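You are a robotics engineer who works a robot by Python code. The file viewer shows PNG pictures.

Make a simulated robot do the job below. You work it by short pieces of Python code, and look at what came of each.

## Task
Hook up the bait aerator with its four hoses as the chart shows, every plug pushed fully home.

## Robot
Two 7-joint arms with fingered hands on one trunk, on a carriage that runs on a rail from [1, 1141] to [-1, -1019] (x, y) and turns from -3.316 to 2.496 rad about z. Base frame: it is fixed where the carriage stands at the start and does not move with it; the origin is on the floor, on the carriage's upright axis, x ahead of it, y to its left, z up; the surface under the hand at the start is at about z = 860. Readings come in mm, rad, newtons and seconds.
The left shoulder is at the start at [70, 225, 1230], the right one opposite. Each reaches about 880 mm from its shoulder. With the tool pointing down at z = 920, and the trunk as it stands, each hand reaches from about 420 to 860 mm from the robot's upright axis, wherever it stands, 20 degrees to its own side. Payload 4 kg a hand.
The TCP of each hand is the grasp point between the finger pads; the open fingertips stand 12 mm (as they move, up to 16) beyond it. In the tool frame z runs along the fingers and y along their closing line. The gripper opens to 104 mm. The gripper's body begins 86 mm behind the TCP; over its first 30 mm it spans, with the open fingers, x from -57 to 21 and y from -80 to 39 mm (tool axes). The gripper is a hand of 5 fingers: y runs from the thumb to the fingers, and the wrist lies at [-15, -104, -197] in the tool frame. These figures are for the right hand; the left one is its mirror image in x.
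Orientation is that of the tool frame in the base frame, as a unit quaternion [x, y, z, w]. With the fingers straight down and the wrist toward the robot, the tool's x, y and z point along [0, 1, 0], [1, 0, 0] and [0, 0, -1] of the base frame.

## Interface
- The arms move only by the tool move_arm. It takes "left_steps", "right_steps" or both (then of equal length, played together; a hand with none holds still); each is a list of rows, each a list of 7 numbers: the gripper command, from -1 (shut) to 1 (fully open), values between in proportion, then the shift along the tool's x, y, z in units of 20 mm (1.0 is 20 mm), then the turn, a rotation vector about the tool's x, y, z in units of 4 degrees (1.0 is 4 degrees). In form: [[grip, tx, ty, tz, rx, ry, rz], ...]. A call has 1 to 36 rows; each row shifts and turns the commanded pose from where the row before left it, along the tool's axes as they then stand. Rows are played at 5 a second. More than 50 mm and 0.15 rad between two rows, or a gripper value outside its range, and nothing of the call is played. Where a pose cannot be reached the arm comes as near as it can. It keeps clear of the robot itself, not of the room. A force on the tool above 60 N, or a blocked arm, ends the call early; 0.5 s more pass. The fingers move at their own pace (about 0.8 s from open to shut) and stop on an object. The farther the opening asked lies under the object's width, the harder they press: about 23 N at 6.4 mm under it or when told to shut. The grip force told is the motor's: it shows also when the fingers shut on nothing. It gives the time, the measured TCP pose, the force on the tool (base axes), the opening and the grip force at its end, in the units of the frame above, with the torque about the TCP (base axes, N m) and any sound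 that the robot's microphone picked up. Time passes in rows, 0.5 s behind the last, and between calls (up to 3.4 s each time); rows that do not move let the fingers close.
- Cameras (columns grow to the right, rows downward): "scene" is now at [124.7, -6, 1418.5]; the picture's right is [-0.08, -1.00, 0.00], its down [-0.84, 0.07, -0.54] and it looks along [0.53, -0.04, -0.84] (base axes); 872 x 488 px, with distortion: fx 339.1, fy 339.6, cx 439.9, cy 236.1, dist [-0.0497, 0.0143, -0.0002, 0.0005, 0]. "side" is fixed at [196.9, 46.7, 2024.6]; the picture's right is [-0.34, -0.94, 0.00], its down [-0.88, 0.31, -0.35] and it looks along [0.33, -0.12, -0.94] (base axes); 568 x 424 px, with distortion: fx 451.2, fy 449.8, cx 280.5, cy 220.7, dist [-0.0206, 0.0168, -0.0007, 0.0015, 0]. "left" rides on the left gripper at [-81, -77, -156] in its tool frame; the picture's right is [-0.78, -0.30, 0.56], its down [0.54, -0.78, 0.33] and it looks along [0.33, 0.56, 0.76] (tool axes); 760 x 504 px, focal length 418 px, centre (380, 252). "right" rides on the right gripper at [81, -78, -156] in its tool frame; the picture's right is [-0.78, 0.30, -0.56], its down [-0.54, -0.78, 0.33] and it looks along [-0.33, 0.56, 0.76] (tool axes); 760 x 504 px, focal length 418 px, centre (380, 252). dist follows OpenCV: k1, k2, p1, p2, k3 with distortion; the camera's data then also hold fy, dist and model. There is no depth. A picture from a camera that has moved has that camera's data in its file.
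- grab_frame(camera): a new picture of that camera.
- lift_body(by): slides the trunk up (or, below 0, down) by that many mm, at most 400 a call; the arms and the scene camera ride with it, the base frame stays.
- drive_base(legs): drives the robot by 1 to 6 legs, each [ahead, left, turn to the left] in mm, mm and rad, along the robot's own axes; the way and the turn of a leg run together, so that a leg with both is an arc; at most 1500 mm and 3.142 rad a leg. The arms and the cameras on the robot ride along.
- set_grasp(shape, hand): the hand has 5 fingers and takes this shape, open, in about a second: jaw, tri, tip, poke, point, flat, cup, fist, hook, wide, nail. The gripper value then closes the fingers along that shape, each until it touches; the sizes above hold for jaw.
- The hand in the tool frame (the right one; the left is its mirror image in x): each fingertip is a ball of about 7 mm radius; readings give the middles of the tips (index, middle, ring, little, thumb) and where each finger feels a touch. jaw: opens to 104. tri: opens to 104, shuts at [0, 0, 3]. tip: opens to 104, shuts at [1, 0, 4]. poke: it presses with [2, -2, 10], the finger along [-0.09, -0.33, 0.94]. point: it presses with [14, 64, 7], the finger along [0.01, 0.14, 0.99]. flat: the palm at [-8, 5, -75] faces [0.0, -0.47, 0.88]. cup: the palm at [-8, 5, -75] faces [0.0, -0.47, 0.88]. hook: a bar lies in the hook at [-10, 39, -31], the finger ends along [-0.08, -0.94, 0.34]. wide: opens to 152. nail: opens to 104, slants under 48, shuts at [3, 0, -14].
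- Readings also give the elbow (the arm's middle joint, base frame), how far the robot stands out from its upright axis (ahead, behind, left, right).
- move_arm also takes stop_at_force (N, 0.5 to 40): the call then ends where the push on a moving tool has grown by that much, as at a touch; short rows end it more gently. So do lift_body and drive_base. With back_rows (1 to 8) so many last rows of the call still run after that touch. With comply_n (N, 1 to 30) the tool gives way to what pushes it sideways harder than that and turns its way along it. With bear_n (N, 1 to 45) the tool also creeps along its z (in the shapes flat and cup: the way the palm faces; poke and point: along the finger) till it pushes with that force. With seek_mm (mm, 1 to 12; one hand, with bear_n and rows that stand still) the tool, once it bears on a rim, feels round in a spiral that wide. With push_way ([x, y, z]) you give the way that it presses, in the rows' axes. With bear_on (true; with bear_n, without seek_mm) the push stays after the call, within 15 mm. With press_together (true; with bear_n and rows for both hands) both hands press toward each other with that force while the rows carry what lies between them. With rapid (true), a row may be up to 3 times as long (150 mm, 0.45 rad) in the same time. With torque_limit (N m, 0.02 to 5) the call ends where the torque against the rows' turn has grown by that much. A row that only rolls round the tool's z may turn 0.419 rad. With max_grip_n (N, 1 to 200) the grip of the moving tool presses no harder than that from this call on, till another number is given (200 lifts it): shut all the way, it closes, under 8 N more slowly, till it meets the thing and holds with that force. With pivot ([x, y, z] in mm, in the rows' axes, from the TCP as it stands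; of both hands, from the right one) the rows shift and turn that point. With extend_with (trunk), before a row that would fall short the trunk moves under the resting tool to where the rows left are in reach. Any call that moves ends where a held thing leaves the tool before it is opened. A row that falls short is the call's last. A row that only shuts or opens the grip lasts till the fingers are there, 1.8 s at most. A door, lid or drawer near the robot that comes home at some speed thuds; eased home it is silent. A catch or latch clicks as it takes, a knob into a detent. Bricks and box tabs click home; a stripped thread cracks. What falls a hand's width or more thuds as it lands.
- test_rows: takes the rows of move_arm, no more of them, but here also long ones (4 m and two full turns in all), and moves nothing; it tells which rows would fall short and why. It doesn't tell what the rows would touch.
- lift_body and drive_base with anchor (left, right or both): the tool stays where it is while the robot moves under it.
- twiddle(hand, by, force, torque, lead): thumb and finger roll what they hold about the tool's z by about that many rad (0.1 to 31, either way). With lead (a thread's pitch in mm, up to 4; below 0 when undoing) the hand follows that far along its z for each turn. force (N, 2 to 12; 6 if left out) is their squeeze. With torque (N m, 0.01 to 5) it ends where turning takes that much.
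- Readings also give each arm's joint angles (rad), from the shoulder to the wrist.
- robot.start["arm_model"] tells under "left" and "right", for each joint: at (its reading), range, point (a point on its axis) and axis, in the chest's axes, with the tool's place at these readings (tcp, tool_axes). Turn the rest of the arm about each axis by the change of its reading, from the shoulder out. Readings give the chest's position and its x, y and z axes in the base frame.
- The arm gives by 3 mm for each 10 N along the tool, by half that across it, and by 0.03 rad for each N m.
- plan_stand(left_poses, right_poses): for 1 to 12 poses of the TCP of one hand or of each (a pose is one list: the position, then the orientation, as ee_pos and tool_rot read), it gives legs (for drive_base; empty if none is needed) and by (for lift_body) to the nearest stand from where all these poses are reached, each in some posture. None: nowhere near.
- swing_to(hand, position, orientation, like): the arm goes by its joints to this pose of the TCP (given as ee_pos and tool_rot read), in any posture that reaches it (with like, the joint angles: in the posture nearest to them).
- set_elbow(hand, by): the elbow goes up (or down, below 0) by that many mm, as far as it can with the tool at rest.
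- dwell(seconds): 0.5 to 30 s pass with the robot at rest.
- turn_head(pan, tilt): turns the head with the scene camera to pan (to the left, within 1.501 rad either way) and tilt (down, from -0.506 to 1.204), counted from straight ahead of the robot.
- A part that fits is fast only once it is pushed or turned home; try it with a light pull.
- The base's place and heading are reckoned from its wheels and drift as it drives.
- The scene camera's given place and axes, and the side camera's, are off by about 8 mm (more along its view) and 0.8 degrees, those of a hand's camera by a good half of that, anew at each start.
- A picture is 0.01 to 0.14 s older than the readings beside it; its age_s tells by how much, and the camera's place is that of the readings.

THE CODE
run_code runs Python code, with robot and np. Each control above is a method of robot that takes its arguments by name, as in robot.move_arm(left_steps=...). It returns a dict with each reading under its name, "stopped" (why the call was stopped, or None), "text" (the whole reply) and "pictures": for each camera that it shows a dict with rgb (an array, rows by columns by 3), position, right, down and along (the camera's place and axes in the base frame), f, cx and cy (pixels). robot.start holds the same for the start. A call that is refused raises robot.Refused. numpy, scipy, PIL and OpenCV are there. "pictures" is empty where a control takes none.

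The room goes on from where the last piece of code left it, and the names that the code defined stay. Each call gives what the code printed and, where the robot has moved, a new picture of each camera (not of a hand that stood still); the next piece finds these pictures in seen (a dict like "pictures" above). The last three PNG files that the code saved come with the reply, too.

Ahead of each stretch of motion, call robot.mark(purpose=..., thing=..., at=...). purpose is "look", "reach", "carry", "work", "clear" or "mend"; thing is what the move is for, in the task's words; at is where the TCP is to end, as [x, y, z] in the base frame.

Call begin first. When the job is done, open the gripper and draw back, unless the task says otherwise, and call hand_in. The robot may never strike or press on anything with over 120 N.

Request:
begin()

```text
The code runs in /workdir/runs/start0.
time_s: 0.0
left_ee_pos: [449.1, -43.0, 1129.8]
left_tool_rot: [0.707, 0.708, -0.001, 0.0]
left_ft_force: [0.2, 0.0, -0.3]
left_torque: [0.0, 0.01, -0.01]
left_grip_width: 103.9
left_grip_force: 0.1
left_shape: jaw
left_fingertips: [[-6.3, 58.6, 3.2], [11.1, 59.0, 4.4], [28.0, 60.8, -0.1], [42.4, 57.8, -19.1], [-0.5, -59.1, 1.6]]
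left_joint angles: [1.845, 0.251, -1.511, 2.019, 1.23, -1.691, 1.738]
left_elbow: [390.3, 287.1, 1322.3]
right_ee_pos: [368.3, -376.2, 1195.6]
right_tool_rot: [0.707, 0.707, 0.0, 0.0]
right_ft_force: [-0.1, -0.2, -0.2]
right_torque: [0.02, 0.01, -0.02]
right_grip_width: 103.6
right_grip_force: 0.1
right_shape: jaw
right_fingertips: [[6.0, 58.5, 3.2], [-10.9, 59.1, 3.2], [-27.7, 58.8, 0.5], [-43.0, 57.6, -18.8], [0.6, -58.3, 2.2]]
right_joint angles: [0.468, 1.239, 0.417, 2.313, -1.669, 1.955, -2.517]
right_elbow: [134.0, -550.6, 1143.9]
trunk travel left (down, up): [-725.0, 215.0]
robot x, y, heading: [-1.3, -1.6, -0.001]
stands out: [526.0, 228.0, 1361.0, 1239.0]
chest position: [-0.2, 0.0, 1230.7]
chest axes: [[1.0, 0.0, 0.0], [0.0, 1.0, 0.0], [0.0, 0.0, 1.0]]
head pan, tilt: [-0.08, 1.005]
at 0 s; pictures: scene, right, left, side
```

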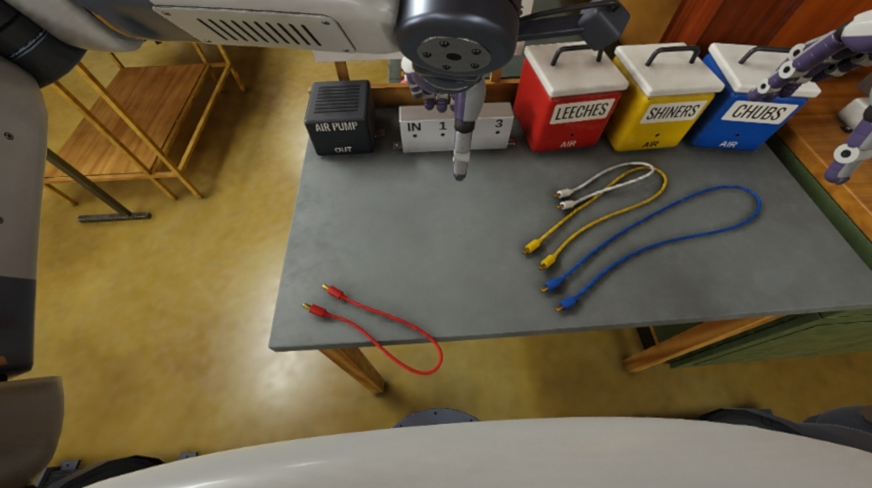

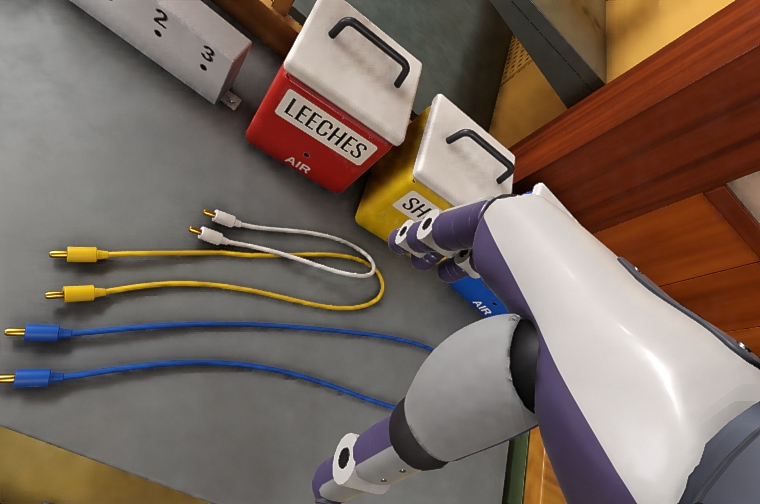

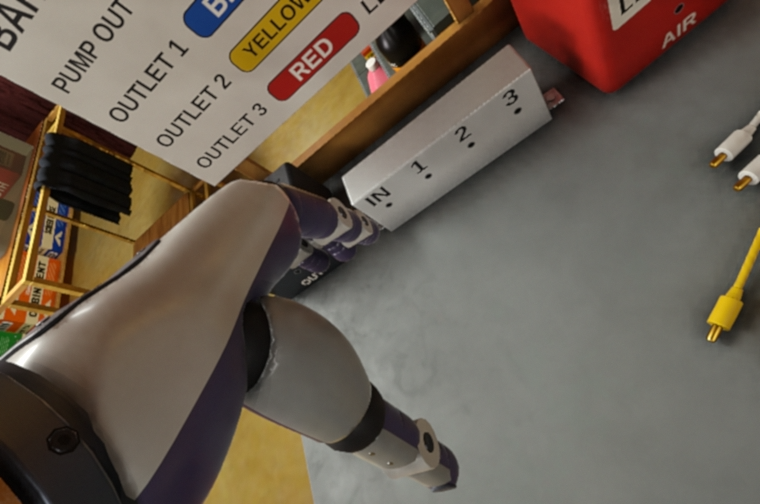

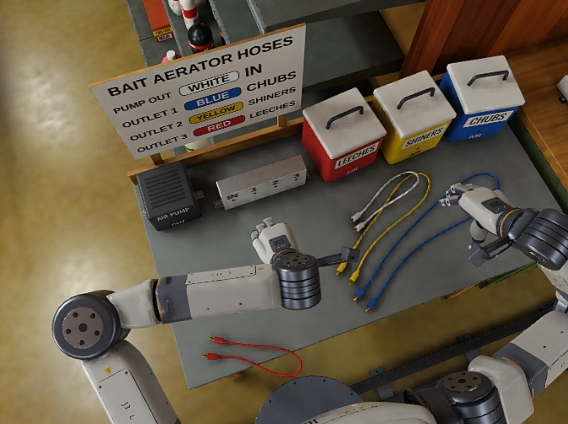

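```python
import numpy as np, cv2, os
from PIL import Image
print(robot.start.keys())
for k,v in robot.start['pictures'].items():
    print(k,{a:(b if a!='rgb' else b.shape) for a,b in v.items()})
print(robot.start['arm_model'])
def up(img,box,s,name):
    x0,y0,x1,y1=box
    im=Image.fromarray(img).crop(box).resize(((x1-x0)*s,(y1-y0)*s),Image.LANCZOS); im.save(name)
P=robot.start['pictures']
up(P['side']['rgb'],(70,10,540,260),3,'a.png')
up(P['scene']['rgb'],(280,20,820,390),3,'b.png')
print(os.getcwd(),os.listdir('.'))
```

```text
dict_keys(['stopped', 'text', 'time_s', 'left_ee_pos', 'left_tool_rot', 'left_ft_force', 'left_torque', 'left_grip_width', 'left_grip_force', 'left_shape', 'left_fingertips', 'left_joint angles', 'left_elbow', 'right_ee_pos', 'right_tool_rot', 'right_ft_force', 'right_torque', 'right_grip_width', 'right_grip_force', 'right_shape', 'right_fingertips', 'right_joint angles', 'right_elbow', 'trunk travel left (down, up)', 'robot x, y, heading', 'stands out', 'chest position', 'chest axes', 'head pan, tilt', 'pictures', 'arm_model'])
scene {'position': array([ 124.7,   -6. , 1418.5]), 'right': array([-0.0799, -0.9968,  0.    ]), 'down': array([-0.8416,  0.0674, -0.5358]), 'along': array([ 0.5341, -0.0428, -0.8443]), 'f': 339.1, 'cx': 439.9, 'cy': 236.1, 'fy': 339.6, 'dist': array([-0.0497,  0.0143, -0.0002,  0.0005,  0.    ]), 'model': 'radial', 'age_s': 0.04, 'rgb': (488, 872, 3)}
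right {'position': array([ 291.6, -295.1, 1349.7]), 'right': array([ 0.2969, -0.7765,  0.5559]), 'down': array([-0.7766, -0.535 , -0.3325]), 'along': array([ 0.5556, -0.333 , -0.7619]), 'f': 417.7, 'cx': 380.0, 'cy': 252.0, 'age_s': 0.04, 'rgb': (504, 760, 3)}
left {'position': array([ 373.4, -122.2, 1285.2]), 'right': array([-0.294 , -0.778 , -0.5552]), 'down': array([-0.7786,  0.5319, -0.3331]), 'along': array([ 0.5544,  0.3343, -0.7621]), 'f': 417.7, 'cx': 380.0, 'cy': 252.0, 'age_s': 0.046, 'rgb': (504, 760, 3)}
side {'position': array([ 196.9,   46.7, 2024.6]), 'right': array([-0.3356, -0.942 ,  0.    ]), 'down': array([-0.8813,  0.314 , -0.3531]), 'along': array([ 0.3327, -0.1185, -0.9356]), 'f': 451.2, 'cx': 280.5, 'cy': 220.7, 'fy': 449.8, 'dist': array([-0.0206,  0.0168, -0.0007,  0.0015,  0.    ]), 'model': 'radial', 'age_s': 0.098, 'rgb': (424, 568, 3)}
{'left': {'at': [1.84551, 0.25168, -1.51198, 2.01917, 1.23028, -1.69175, 1.73817], 'range': [[-1.15192, 2.96706], [-0.40143, 2.56563], [-2.56563, 2.56563], [0.03491, 2.51327], [-2.86234, 2.86234], [-2.00713, 2.00713], [-3.00197, 3.00197]], 'point': [[70.0, 155.0, 0.0], [70.0, 225.0, 0.0], [165.0, 250.4, 26.8], [391.4, 290.3, 91.8], [389.3, 186.1, 97.4], [345.2, -26.9, 96.9], [378.3, -26.9, 53.0]], 'axis': [[0.0, -1.0, 0.0], [-0.2713, 0.0, 0.9625], [-0.9322, -0.249, -0.2627], [0.2849, -0.0569, -0.9569], [0.2029, 0.9792, 0.0022], [-0.7879, 0.1646, -0.5934], [-0.6017, -0.0003, 0.7987]], 'slides': [False, False, False, False, False, False, False], 'tcp': [449.6, -42.0, -100.3], 'tool_axes': [[-0.0018, 1.0, -0.001], [1.0, 0.0018, -0.0002], [-0.0002, -0.001, -1.0]]}, 'right': {'at': [0.46845, 1.23953, 0.41644, 2.31274, -1.66871, 1.95477, -2.51729], 'range': [[-1.15192, 2.96706], [-0.40143, 2.56563], [-2.56563, 2.56563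], [0.03491, 2.51327], [-2.86234, 2.86234], [-2.00713, 2.00713], [-3.00197, 3.00197]], 'point': [[70.0, -155.0, 0.0], [70.0, -225.0, 0.0], [84.9, -321.5, -29.6], [132.8, -549.2, -83.6], [182.0, -509.4, -0.7], [263.6, -391.4, 163.0], [296.7, -391.4, 119.1]], 'axis': [[0.0, -1.0, 0.0], [-0.8923, 0.0, -0.4515], [0.1468, -0.9456, -0.2902], [-0.7514, -0.2974, 0.589], [0.375, 0.542, 0.7521], [-0.4669, 0.8113, -0.3518], [0.602, 0.0002, -0.7985]], 'slides': [False, False, False, False, False, False, False], 'tcp': [368.1, -376.4, -34.2], 'tool_axes': [[-0.0003, 1.0, 0.0001], [1.0, 0.0003, 0.0002], [0.0002, 0.0001, -1.0]]}}
/workdir/runs/start0 ['now.json', '.link', '.new', 'a.png', '.mark', '.shown', 'printed.txt', 'pics', 'b.png']
at 0 s; pictures: a.png, b.png
```

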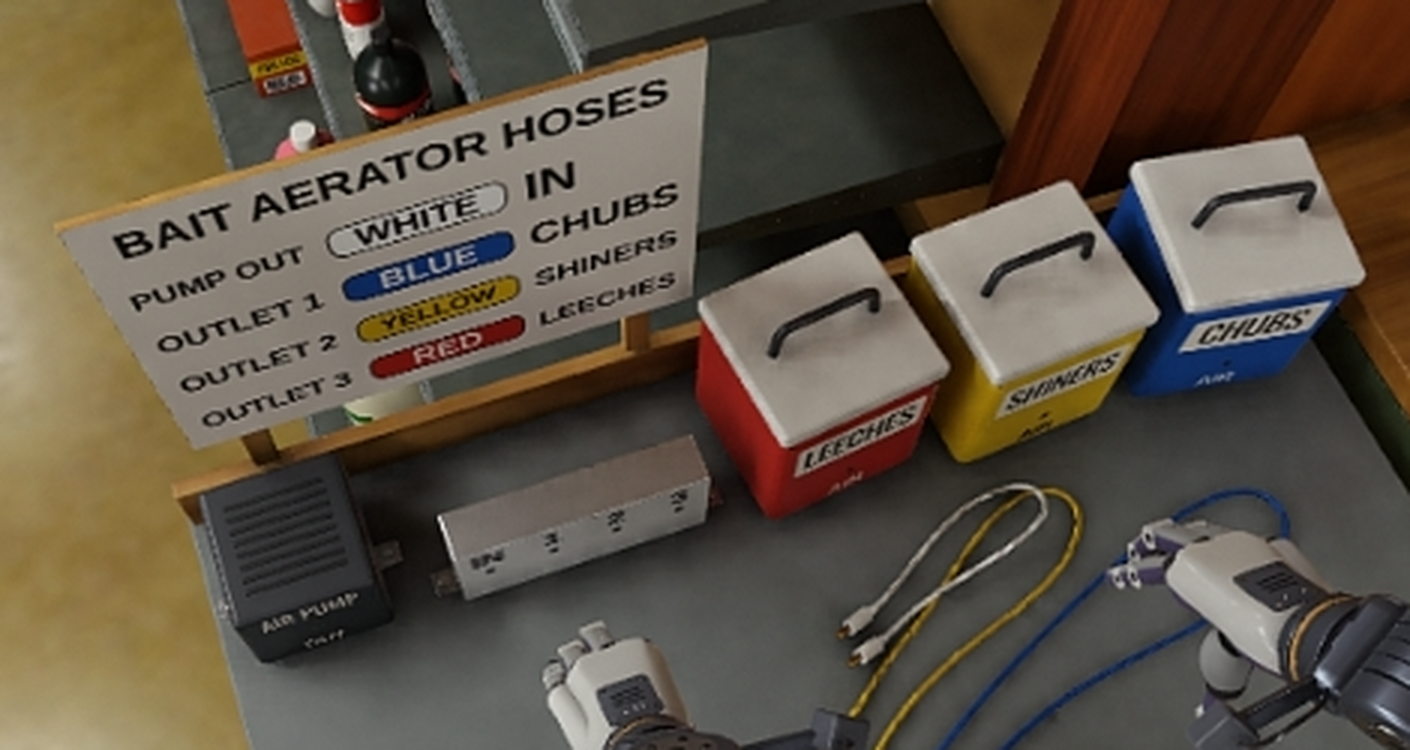

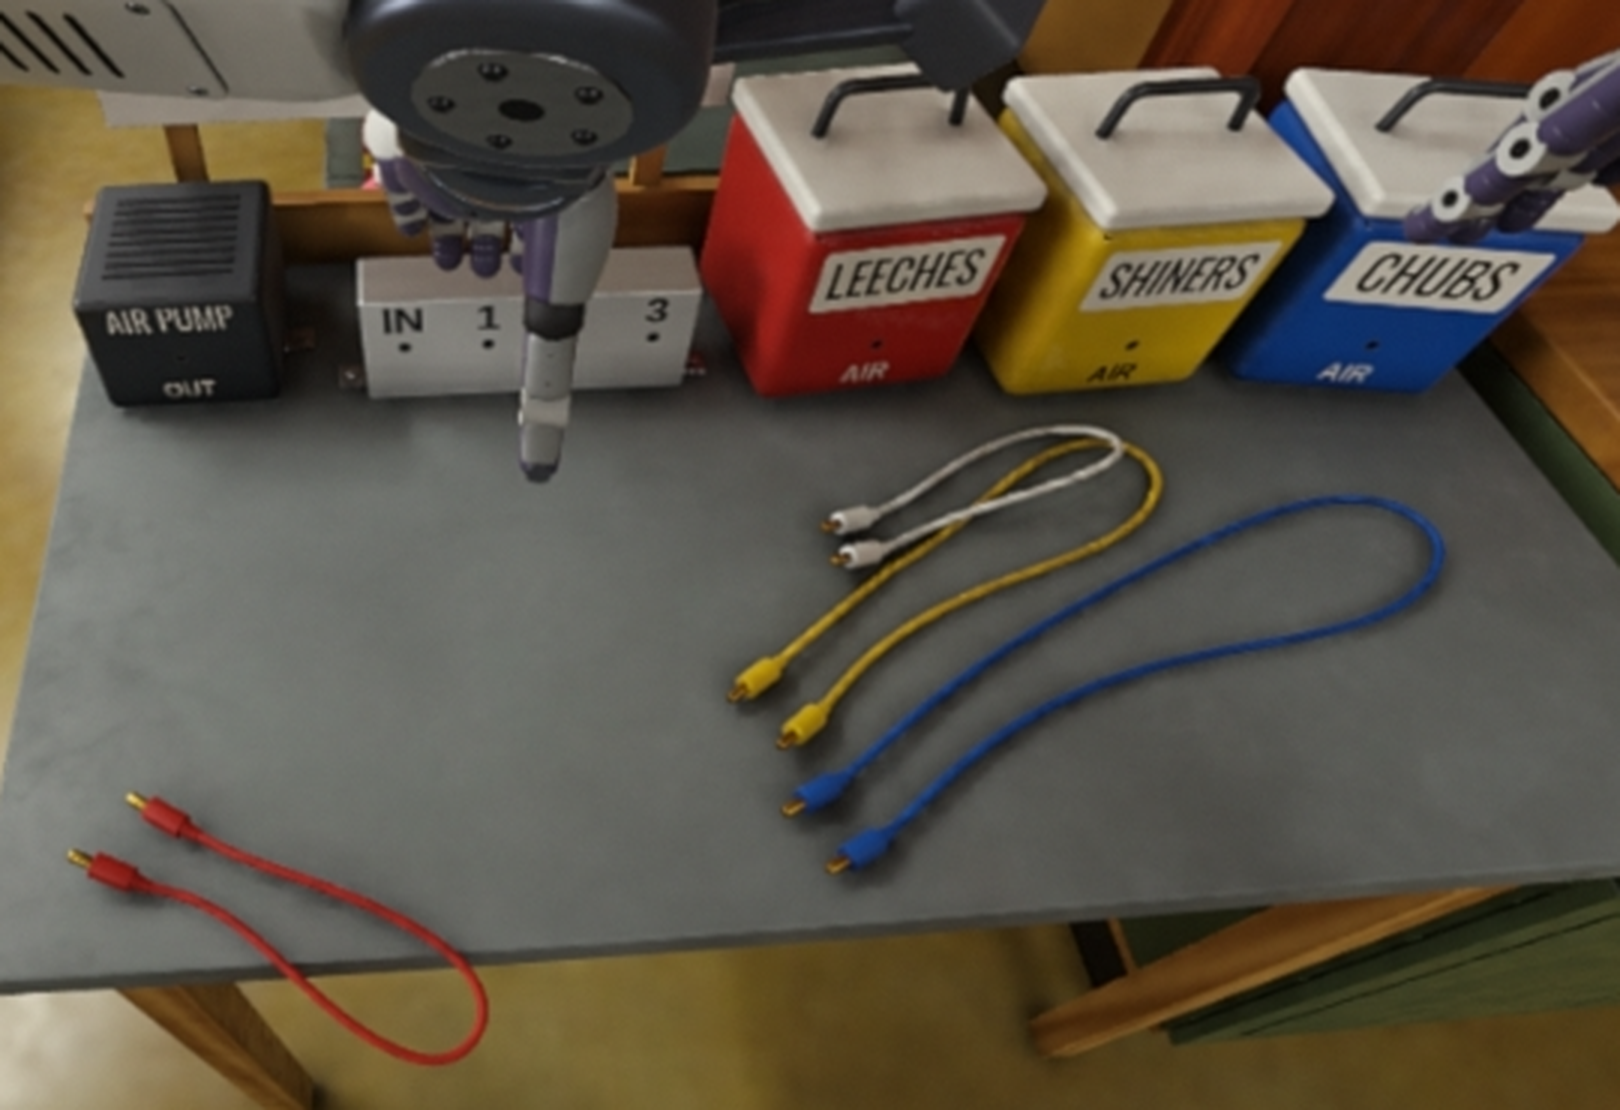

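```python
from scipy.spatial.transform import Rotation as Rot
from scipy.optimize import least_squares
np.set_printoptions(precision=2,suppress=True,linewidth=160)
def camR(c): return np.array([c['right'],c['down'],c['along']],float)  # rows
def Kd(c):
    K=np.array([[c['f'],0,c['cx']],[0,c.get('fy',c['f']),c['cy']],[0,0,1.]]); d=np.array(c.get('dist',np.zeros(5)),float); return K,d
def ray(c,uv):
    K,d=Kd(c)
    p=cv2.undistortPointsIter(np.array([[uv]],float),K,d,None,None,(3,50,1e-9))[0,0]
    v=camR(c).T@np.array([p[0],p[1],1]); return np.array(c['position'],float),v/np.linalg.norm(v)
def proj(c,X):
    K,d=Kd(c); X=np.atleast_2d(np.array(X,float))
    Xc=(X-c['position'])@camR(c).T
    return cv2.projectPoints(Xc,np.zeros(3),np.zeros(3),K,d)[0][:,0].squeeze()
def onz(c,uv,z):
    o,v=ray(c,uv); return o+v*(z-o[2])/v[2]
def onx(c,uv,x):
    o,v=ray(c,uv); return o+v*(x-o[0])/v[0]
def tri(obs):
    A=np.zeros((3,3));b=np.zeros(3);rs=[]
    for c,uv in obs:
        o,v=ray(c,uv);M=np.eye(3)-np.outer(v,v);A+=M;b+=M@o;rs.append((o,M))
    X=np.linalg.solve(A,b); return X,[round(float(np.linalg.norm(M@(X-o))),1) for o,M in rs]
def avg(cam,n=6):
    ims=[]
    for i in range(n):
        r=robot.grab_frame(camera=cam)
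        c=r['pictures'][cam]; ims.append(c['rgb'].astype(float))
    c=dict(c); c['rgb']=np.clip(np.mean(ims,0)+.5,0,255).astype(np.uint8); return c
def zoom(c,box,s,name=None,gamma=1.0,step=10,marks=None):
    img=c['rgb'] if isinstance(c,dict) else c
    x0,y0,x1,y1=box
    a=np.array(Image.fromarray(img).crop(box).resize(((x1-x0)*s,(y1-y0)*s),Image.BICUBIC))
    if gamma!=1: a=(255*(a/255.)**gamma).astype(np.uint8)
    a=np.ascontiguousarray(a)
    for x in range((x0//step+1)*step,x1,step):
        X=int((x-x0+.5)*s); cv2.line(a,(X,0),(X,8),(0,255,255),1); cv2.putText(a,str(x),(X-12,20),0,0.4,(0,255,255),1)
    for y in range((y0//step+1)*step,y1,step):
        Y=int((y-y0+.5)*s); cv2.line(a,(0,Y),(8,Y),(0,255,255),1); cv2.putText(a,str(y),(10,Y+4),0,0.4,(0,255,255),1)
    if marks is not None:
        for m in np.atleast_2d(marks):
            cv2.drawMarker(a,(int((m[0]-x0+.5)*s),int((m[1]-y0+.5)*s)),(0,255,0),cv2.MARKER_CROSS,9,1)
    if name: Image.fromarray(a).save(name)
    return a
S0={k:avg(k) for k in ['scene','side','left','right']}
zoom(S0['right'],(0,190,260,400),6,'a.png')
zoom(S0['right'],(120,0,520,330),4,'b.png',step=20)
zoom(S0['left'],(280,0,760,360),3,'c.png',step=20)
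```

```text
at 0 s; pictures: a.png, b.png, c.png
```

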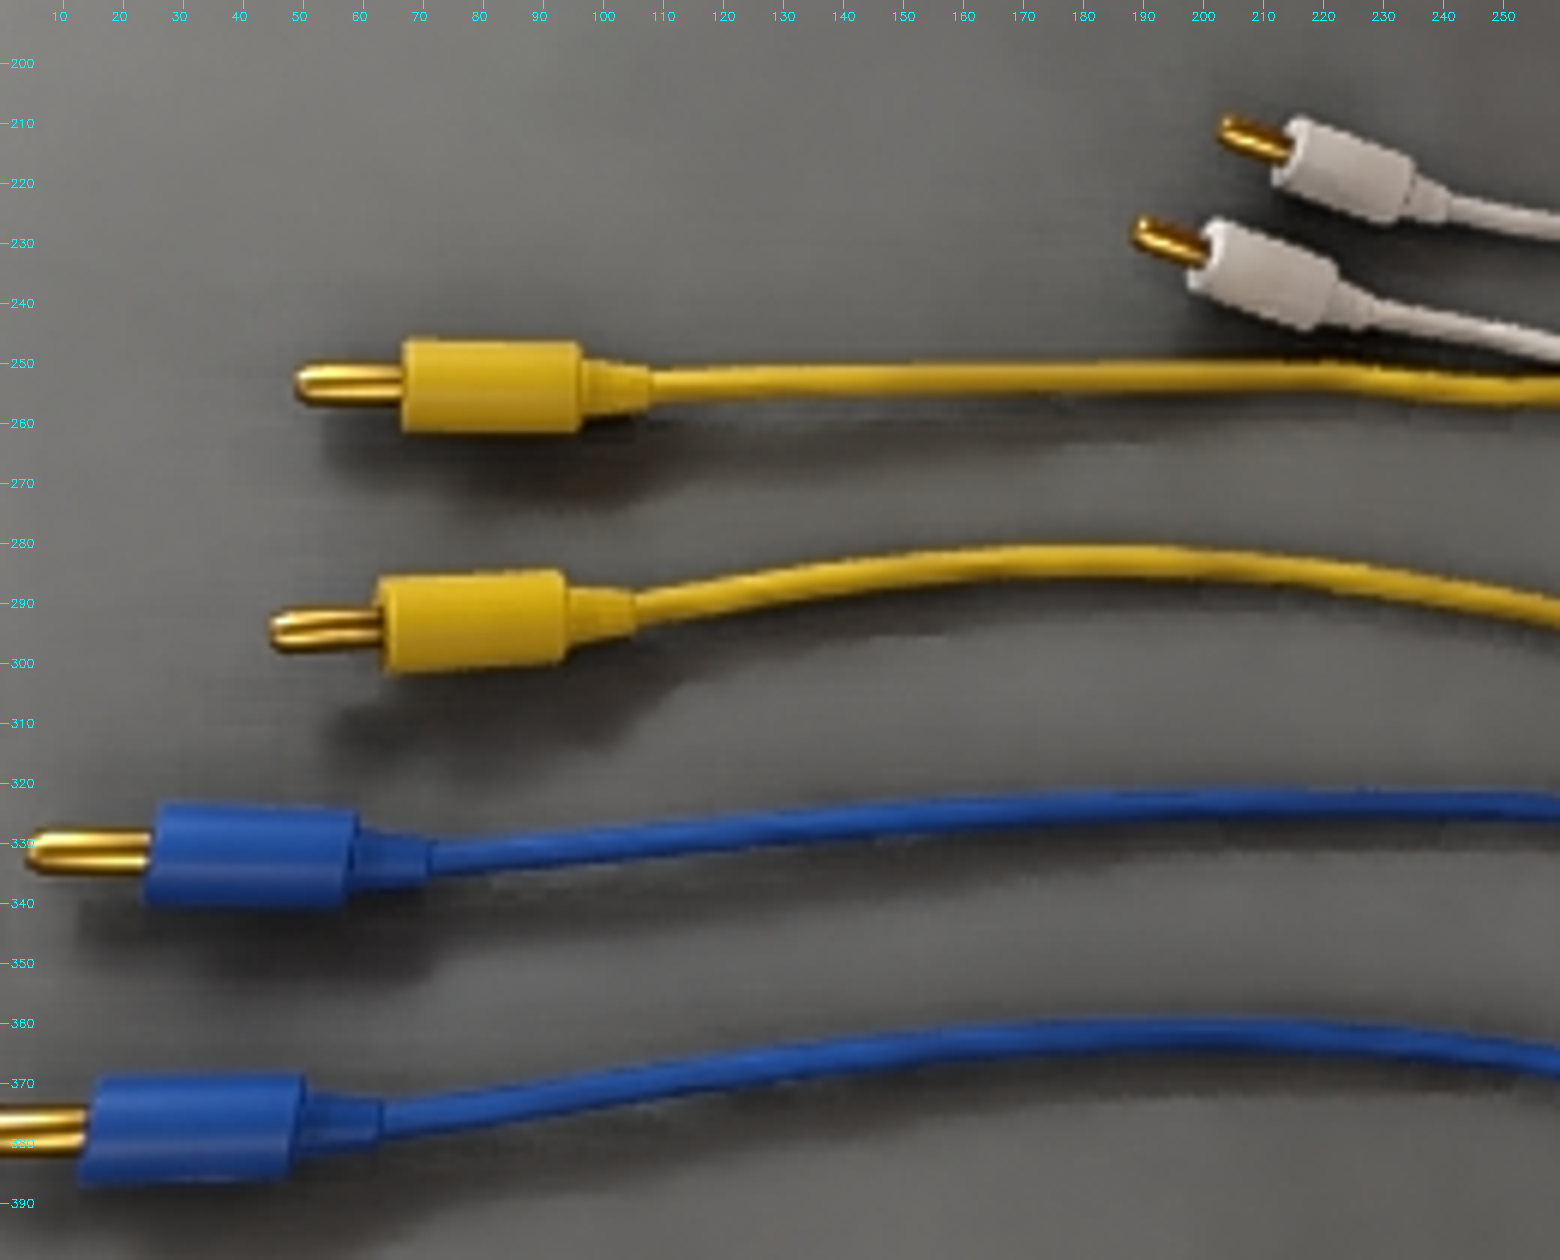

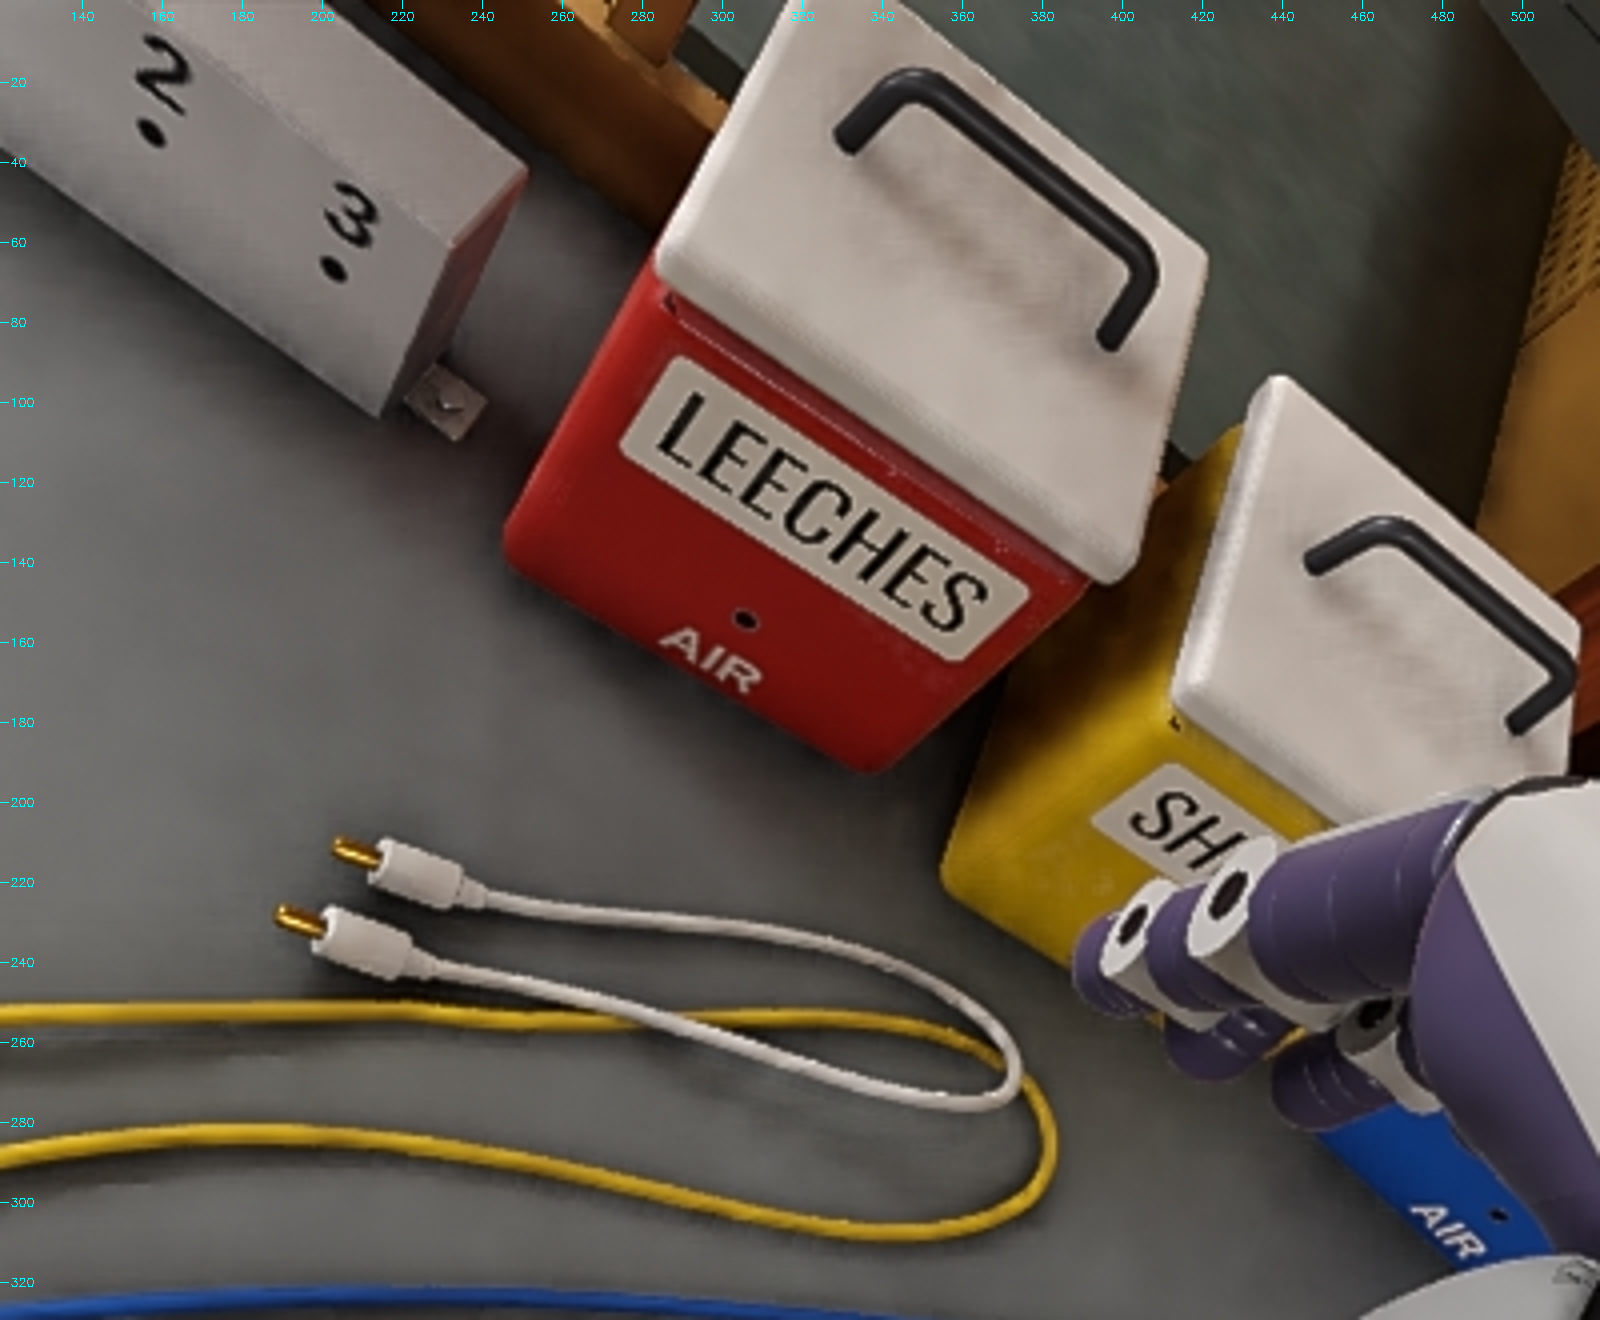

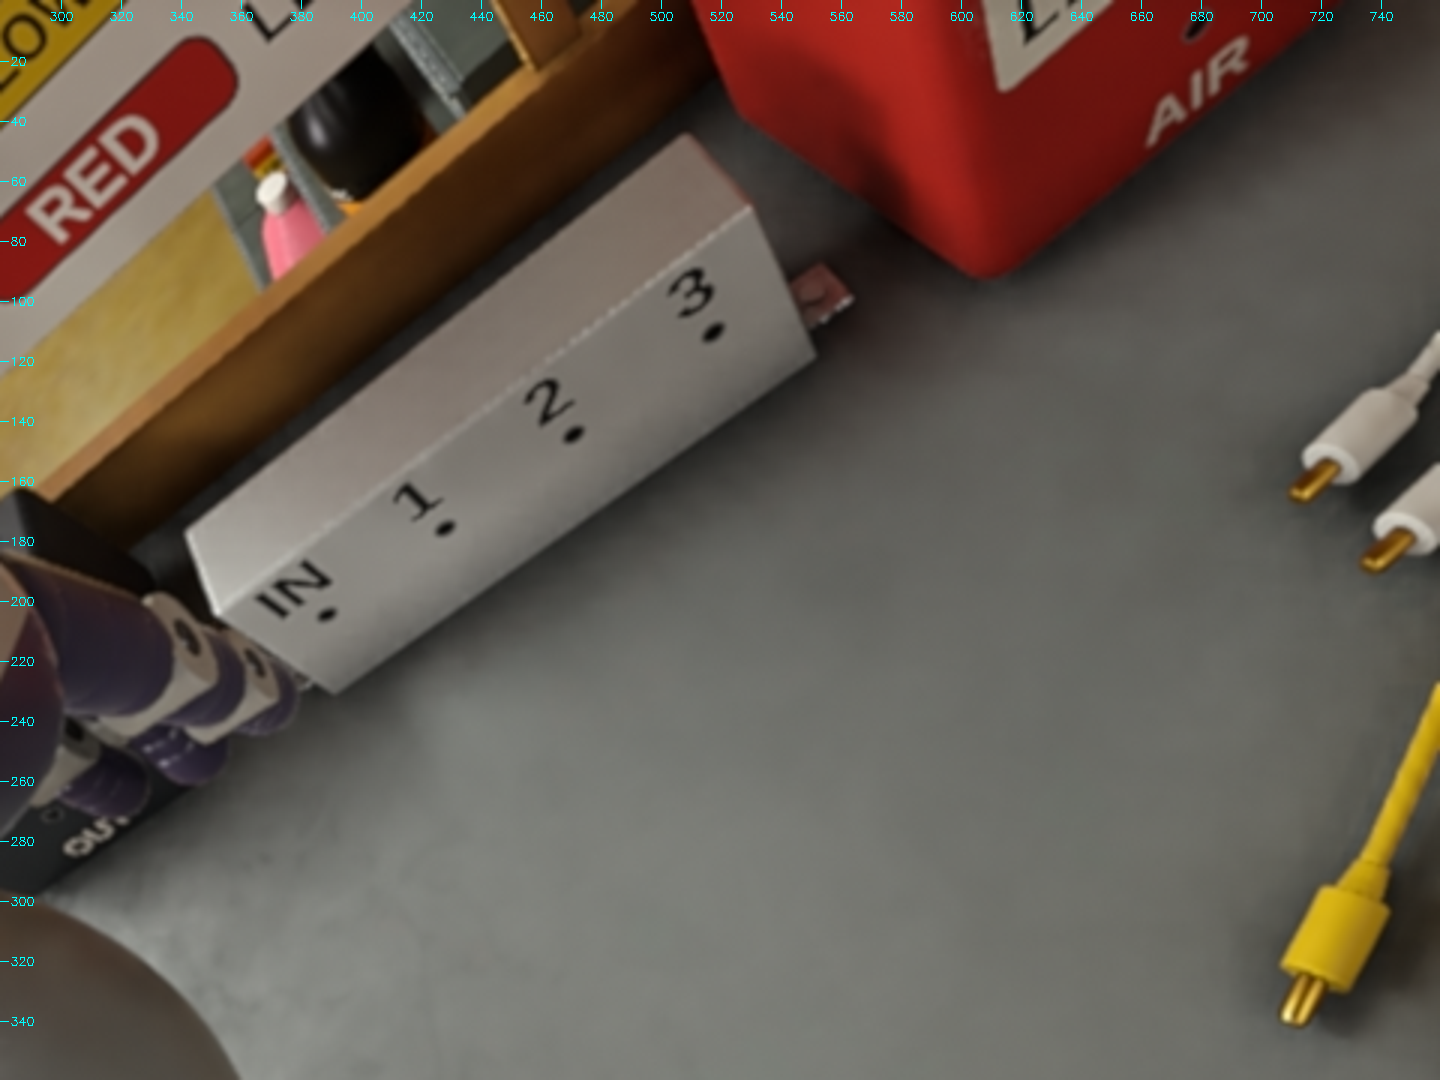

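```python
zoom(S0['scene'],(295,70,535,170),7,'a.png',gamma=0.7)
zoom(S0['scene'],(510,30,830,170),5,'b.png',gamma=0.8)
zoom(S0['scene'],(505,175,625,325),9,'c.png')
```

```text
at 0 s; pictures: a.png, b.png, c.png
```

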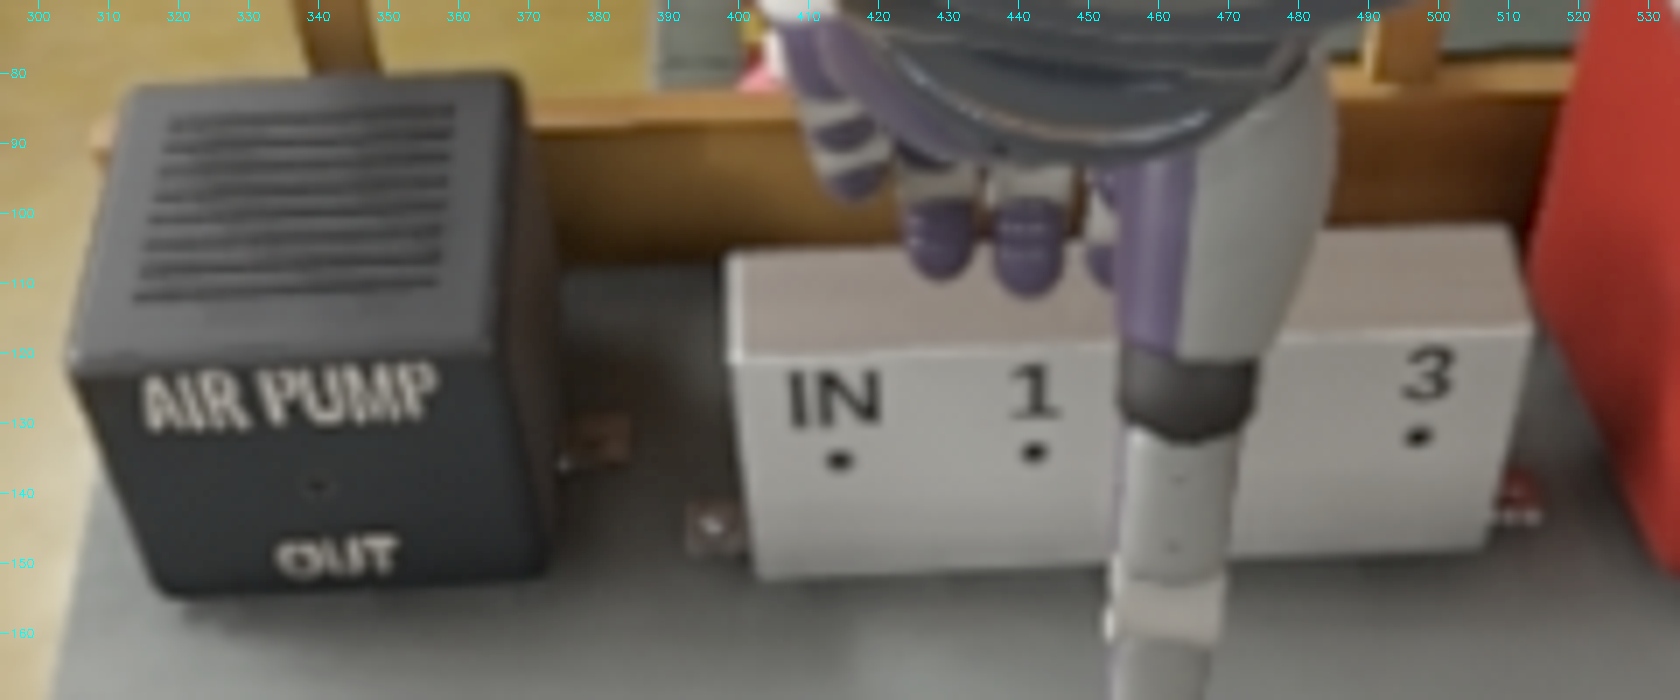

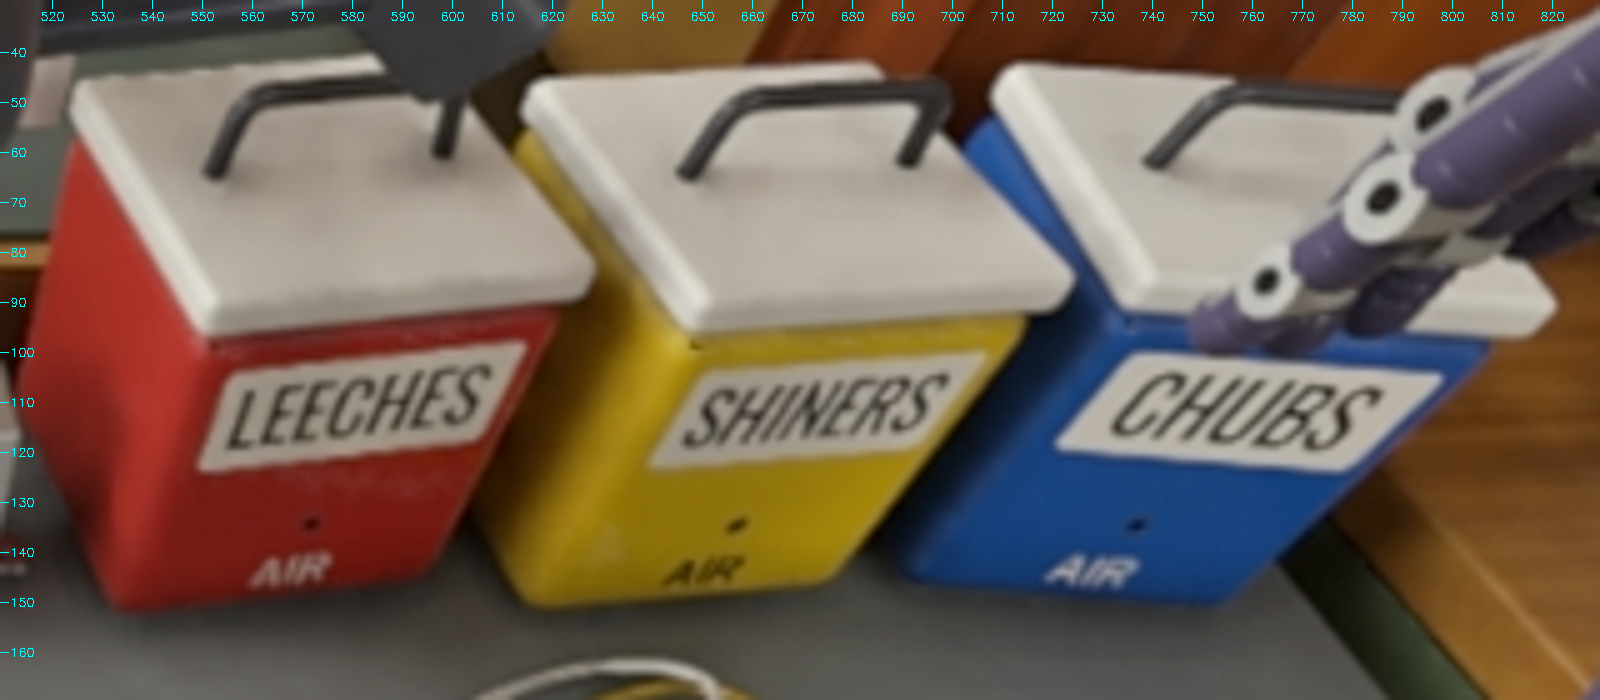

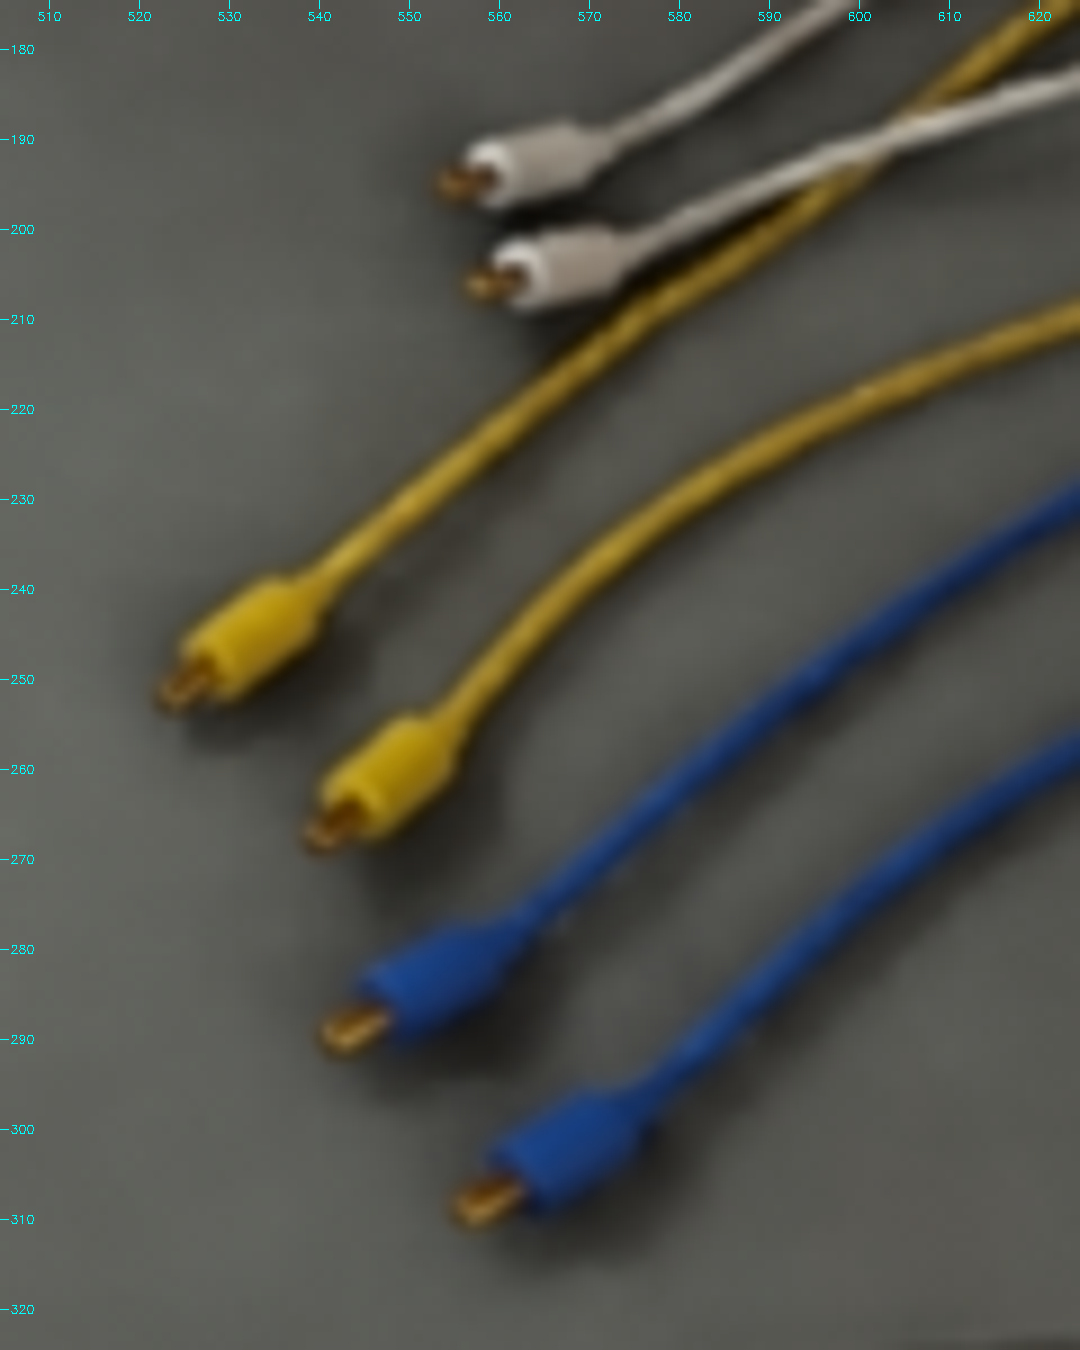

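```python
zoom(S0['side'],(130,140,330,245),8,'a.png',gamma=0.7)
zoom(S0['side'],(295,50,535,320),5,'b.png',gamma=0.8)
a=zoom(S0['scene'],(290,275,450,385),7)
b=zoom(S0['side'],(170,320,330,400),7)
Image.fromarray(np.vstack([a,b])).save('c.png')
```

```text
at 0 s; pictures: a.png, b.png, c.png
```

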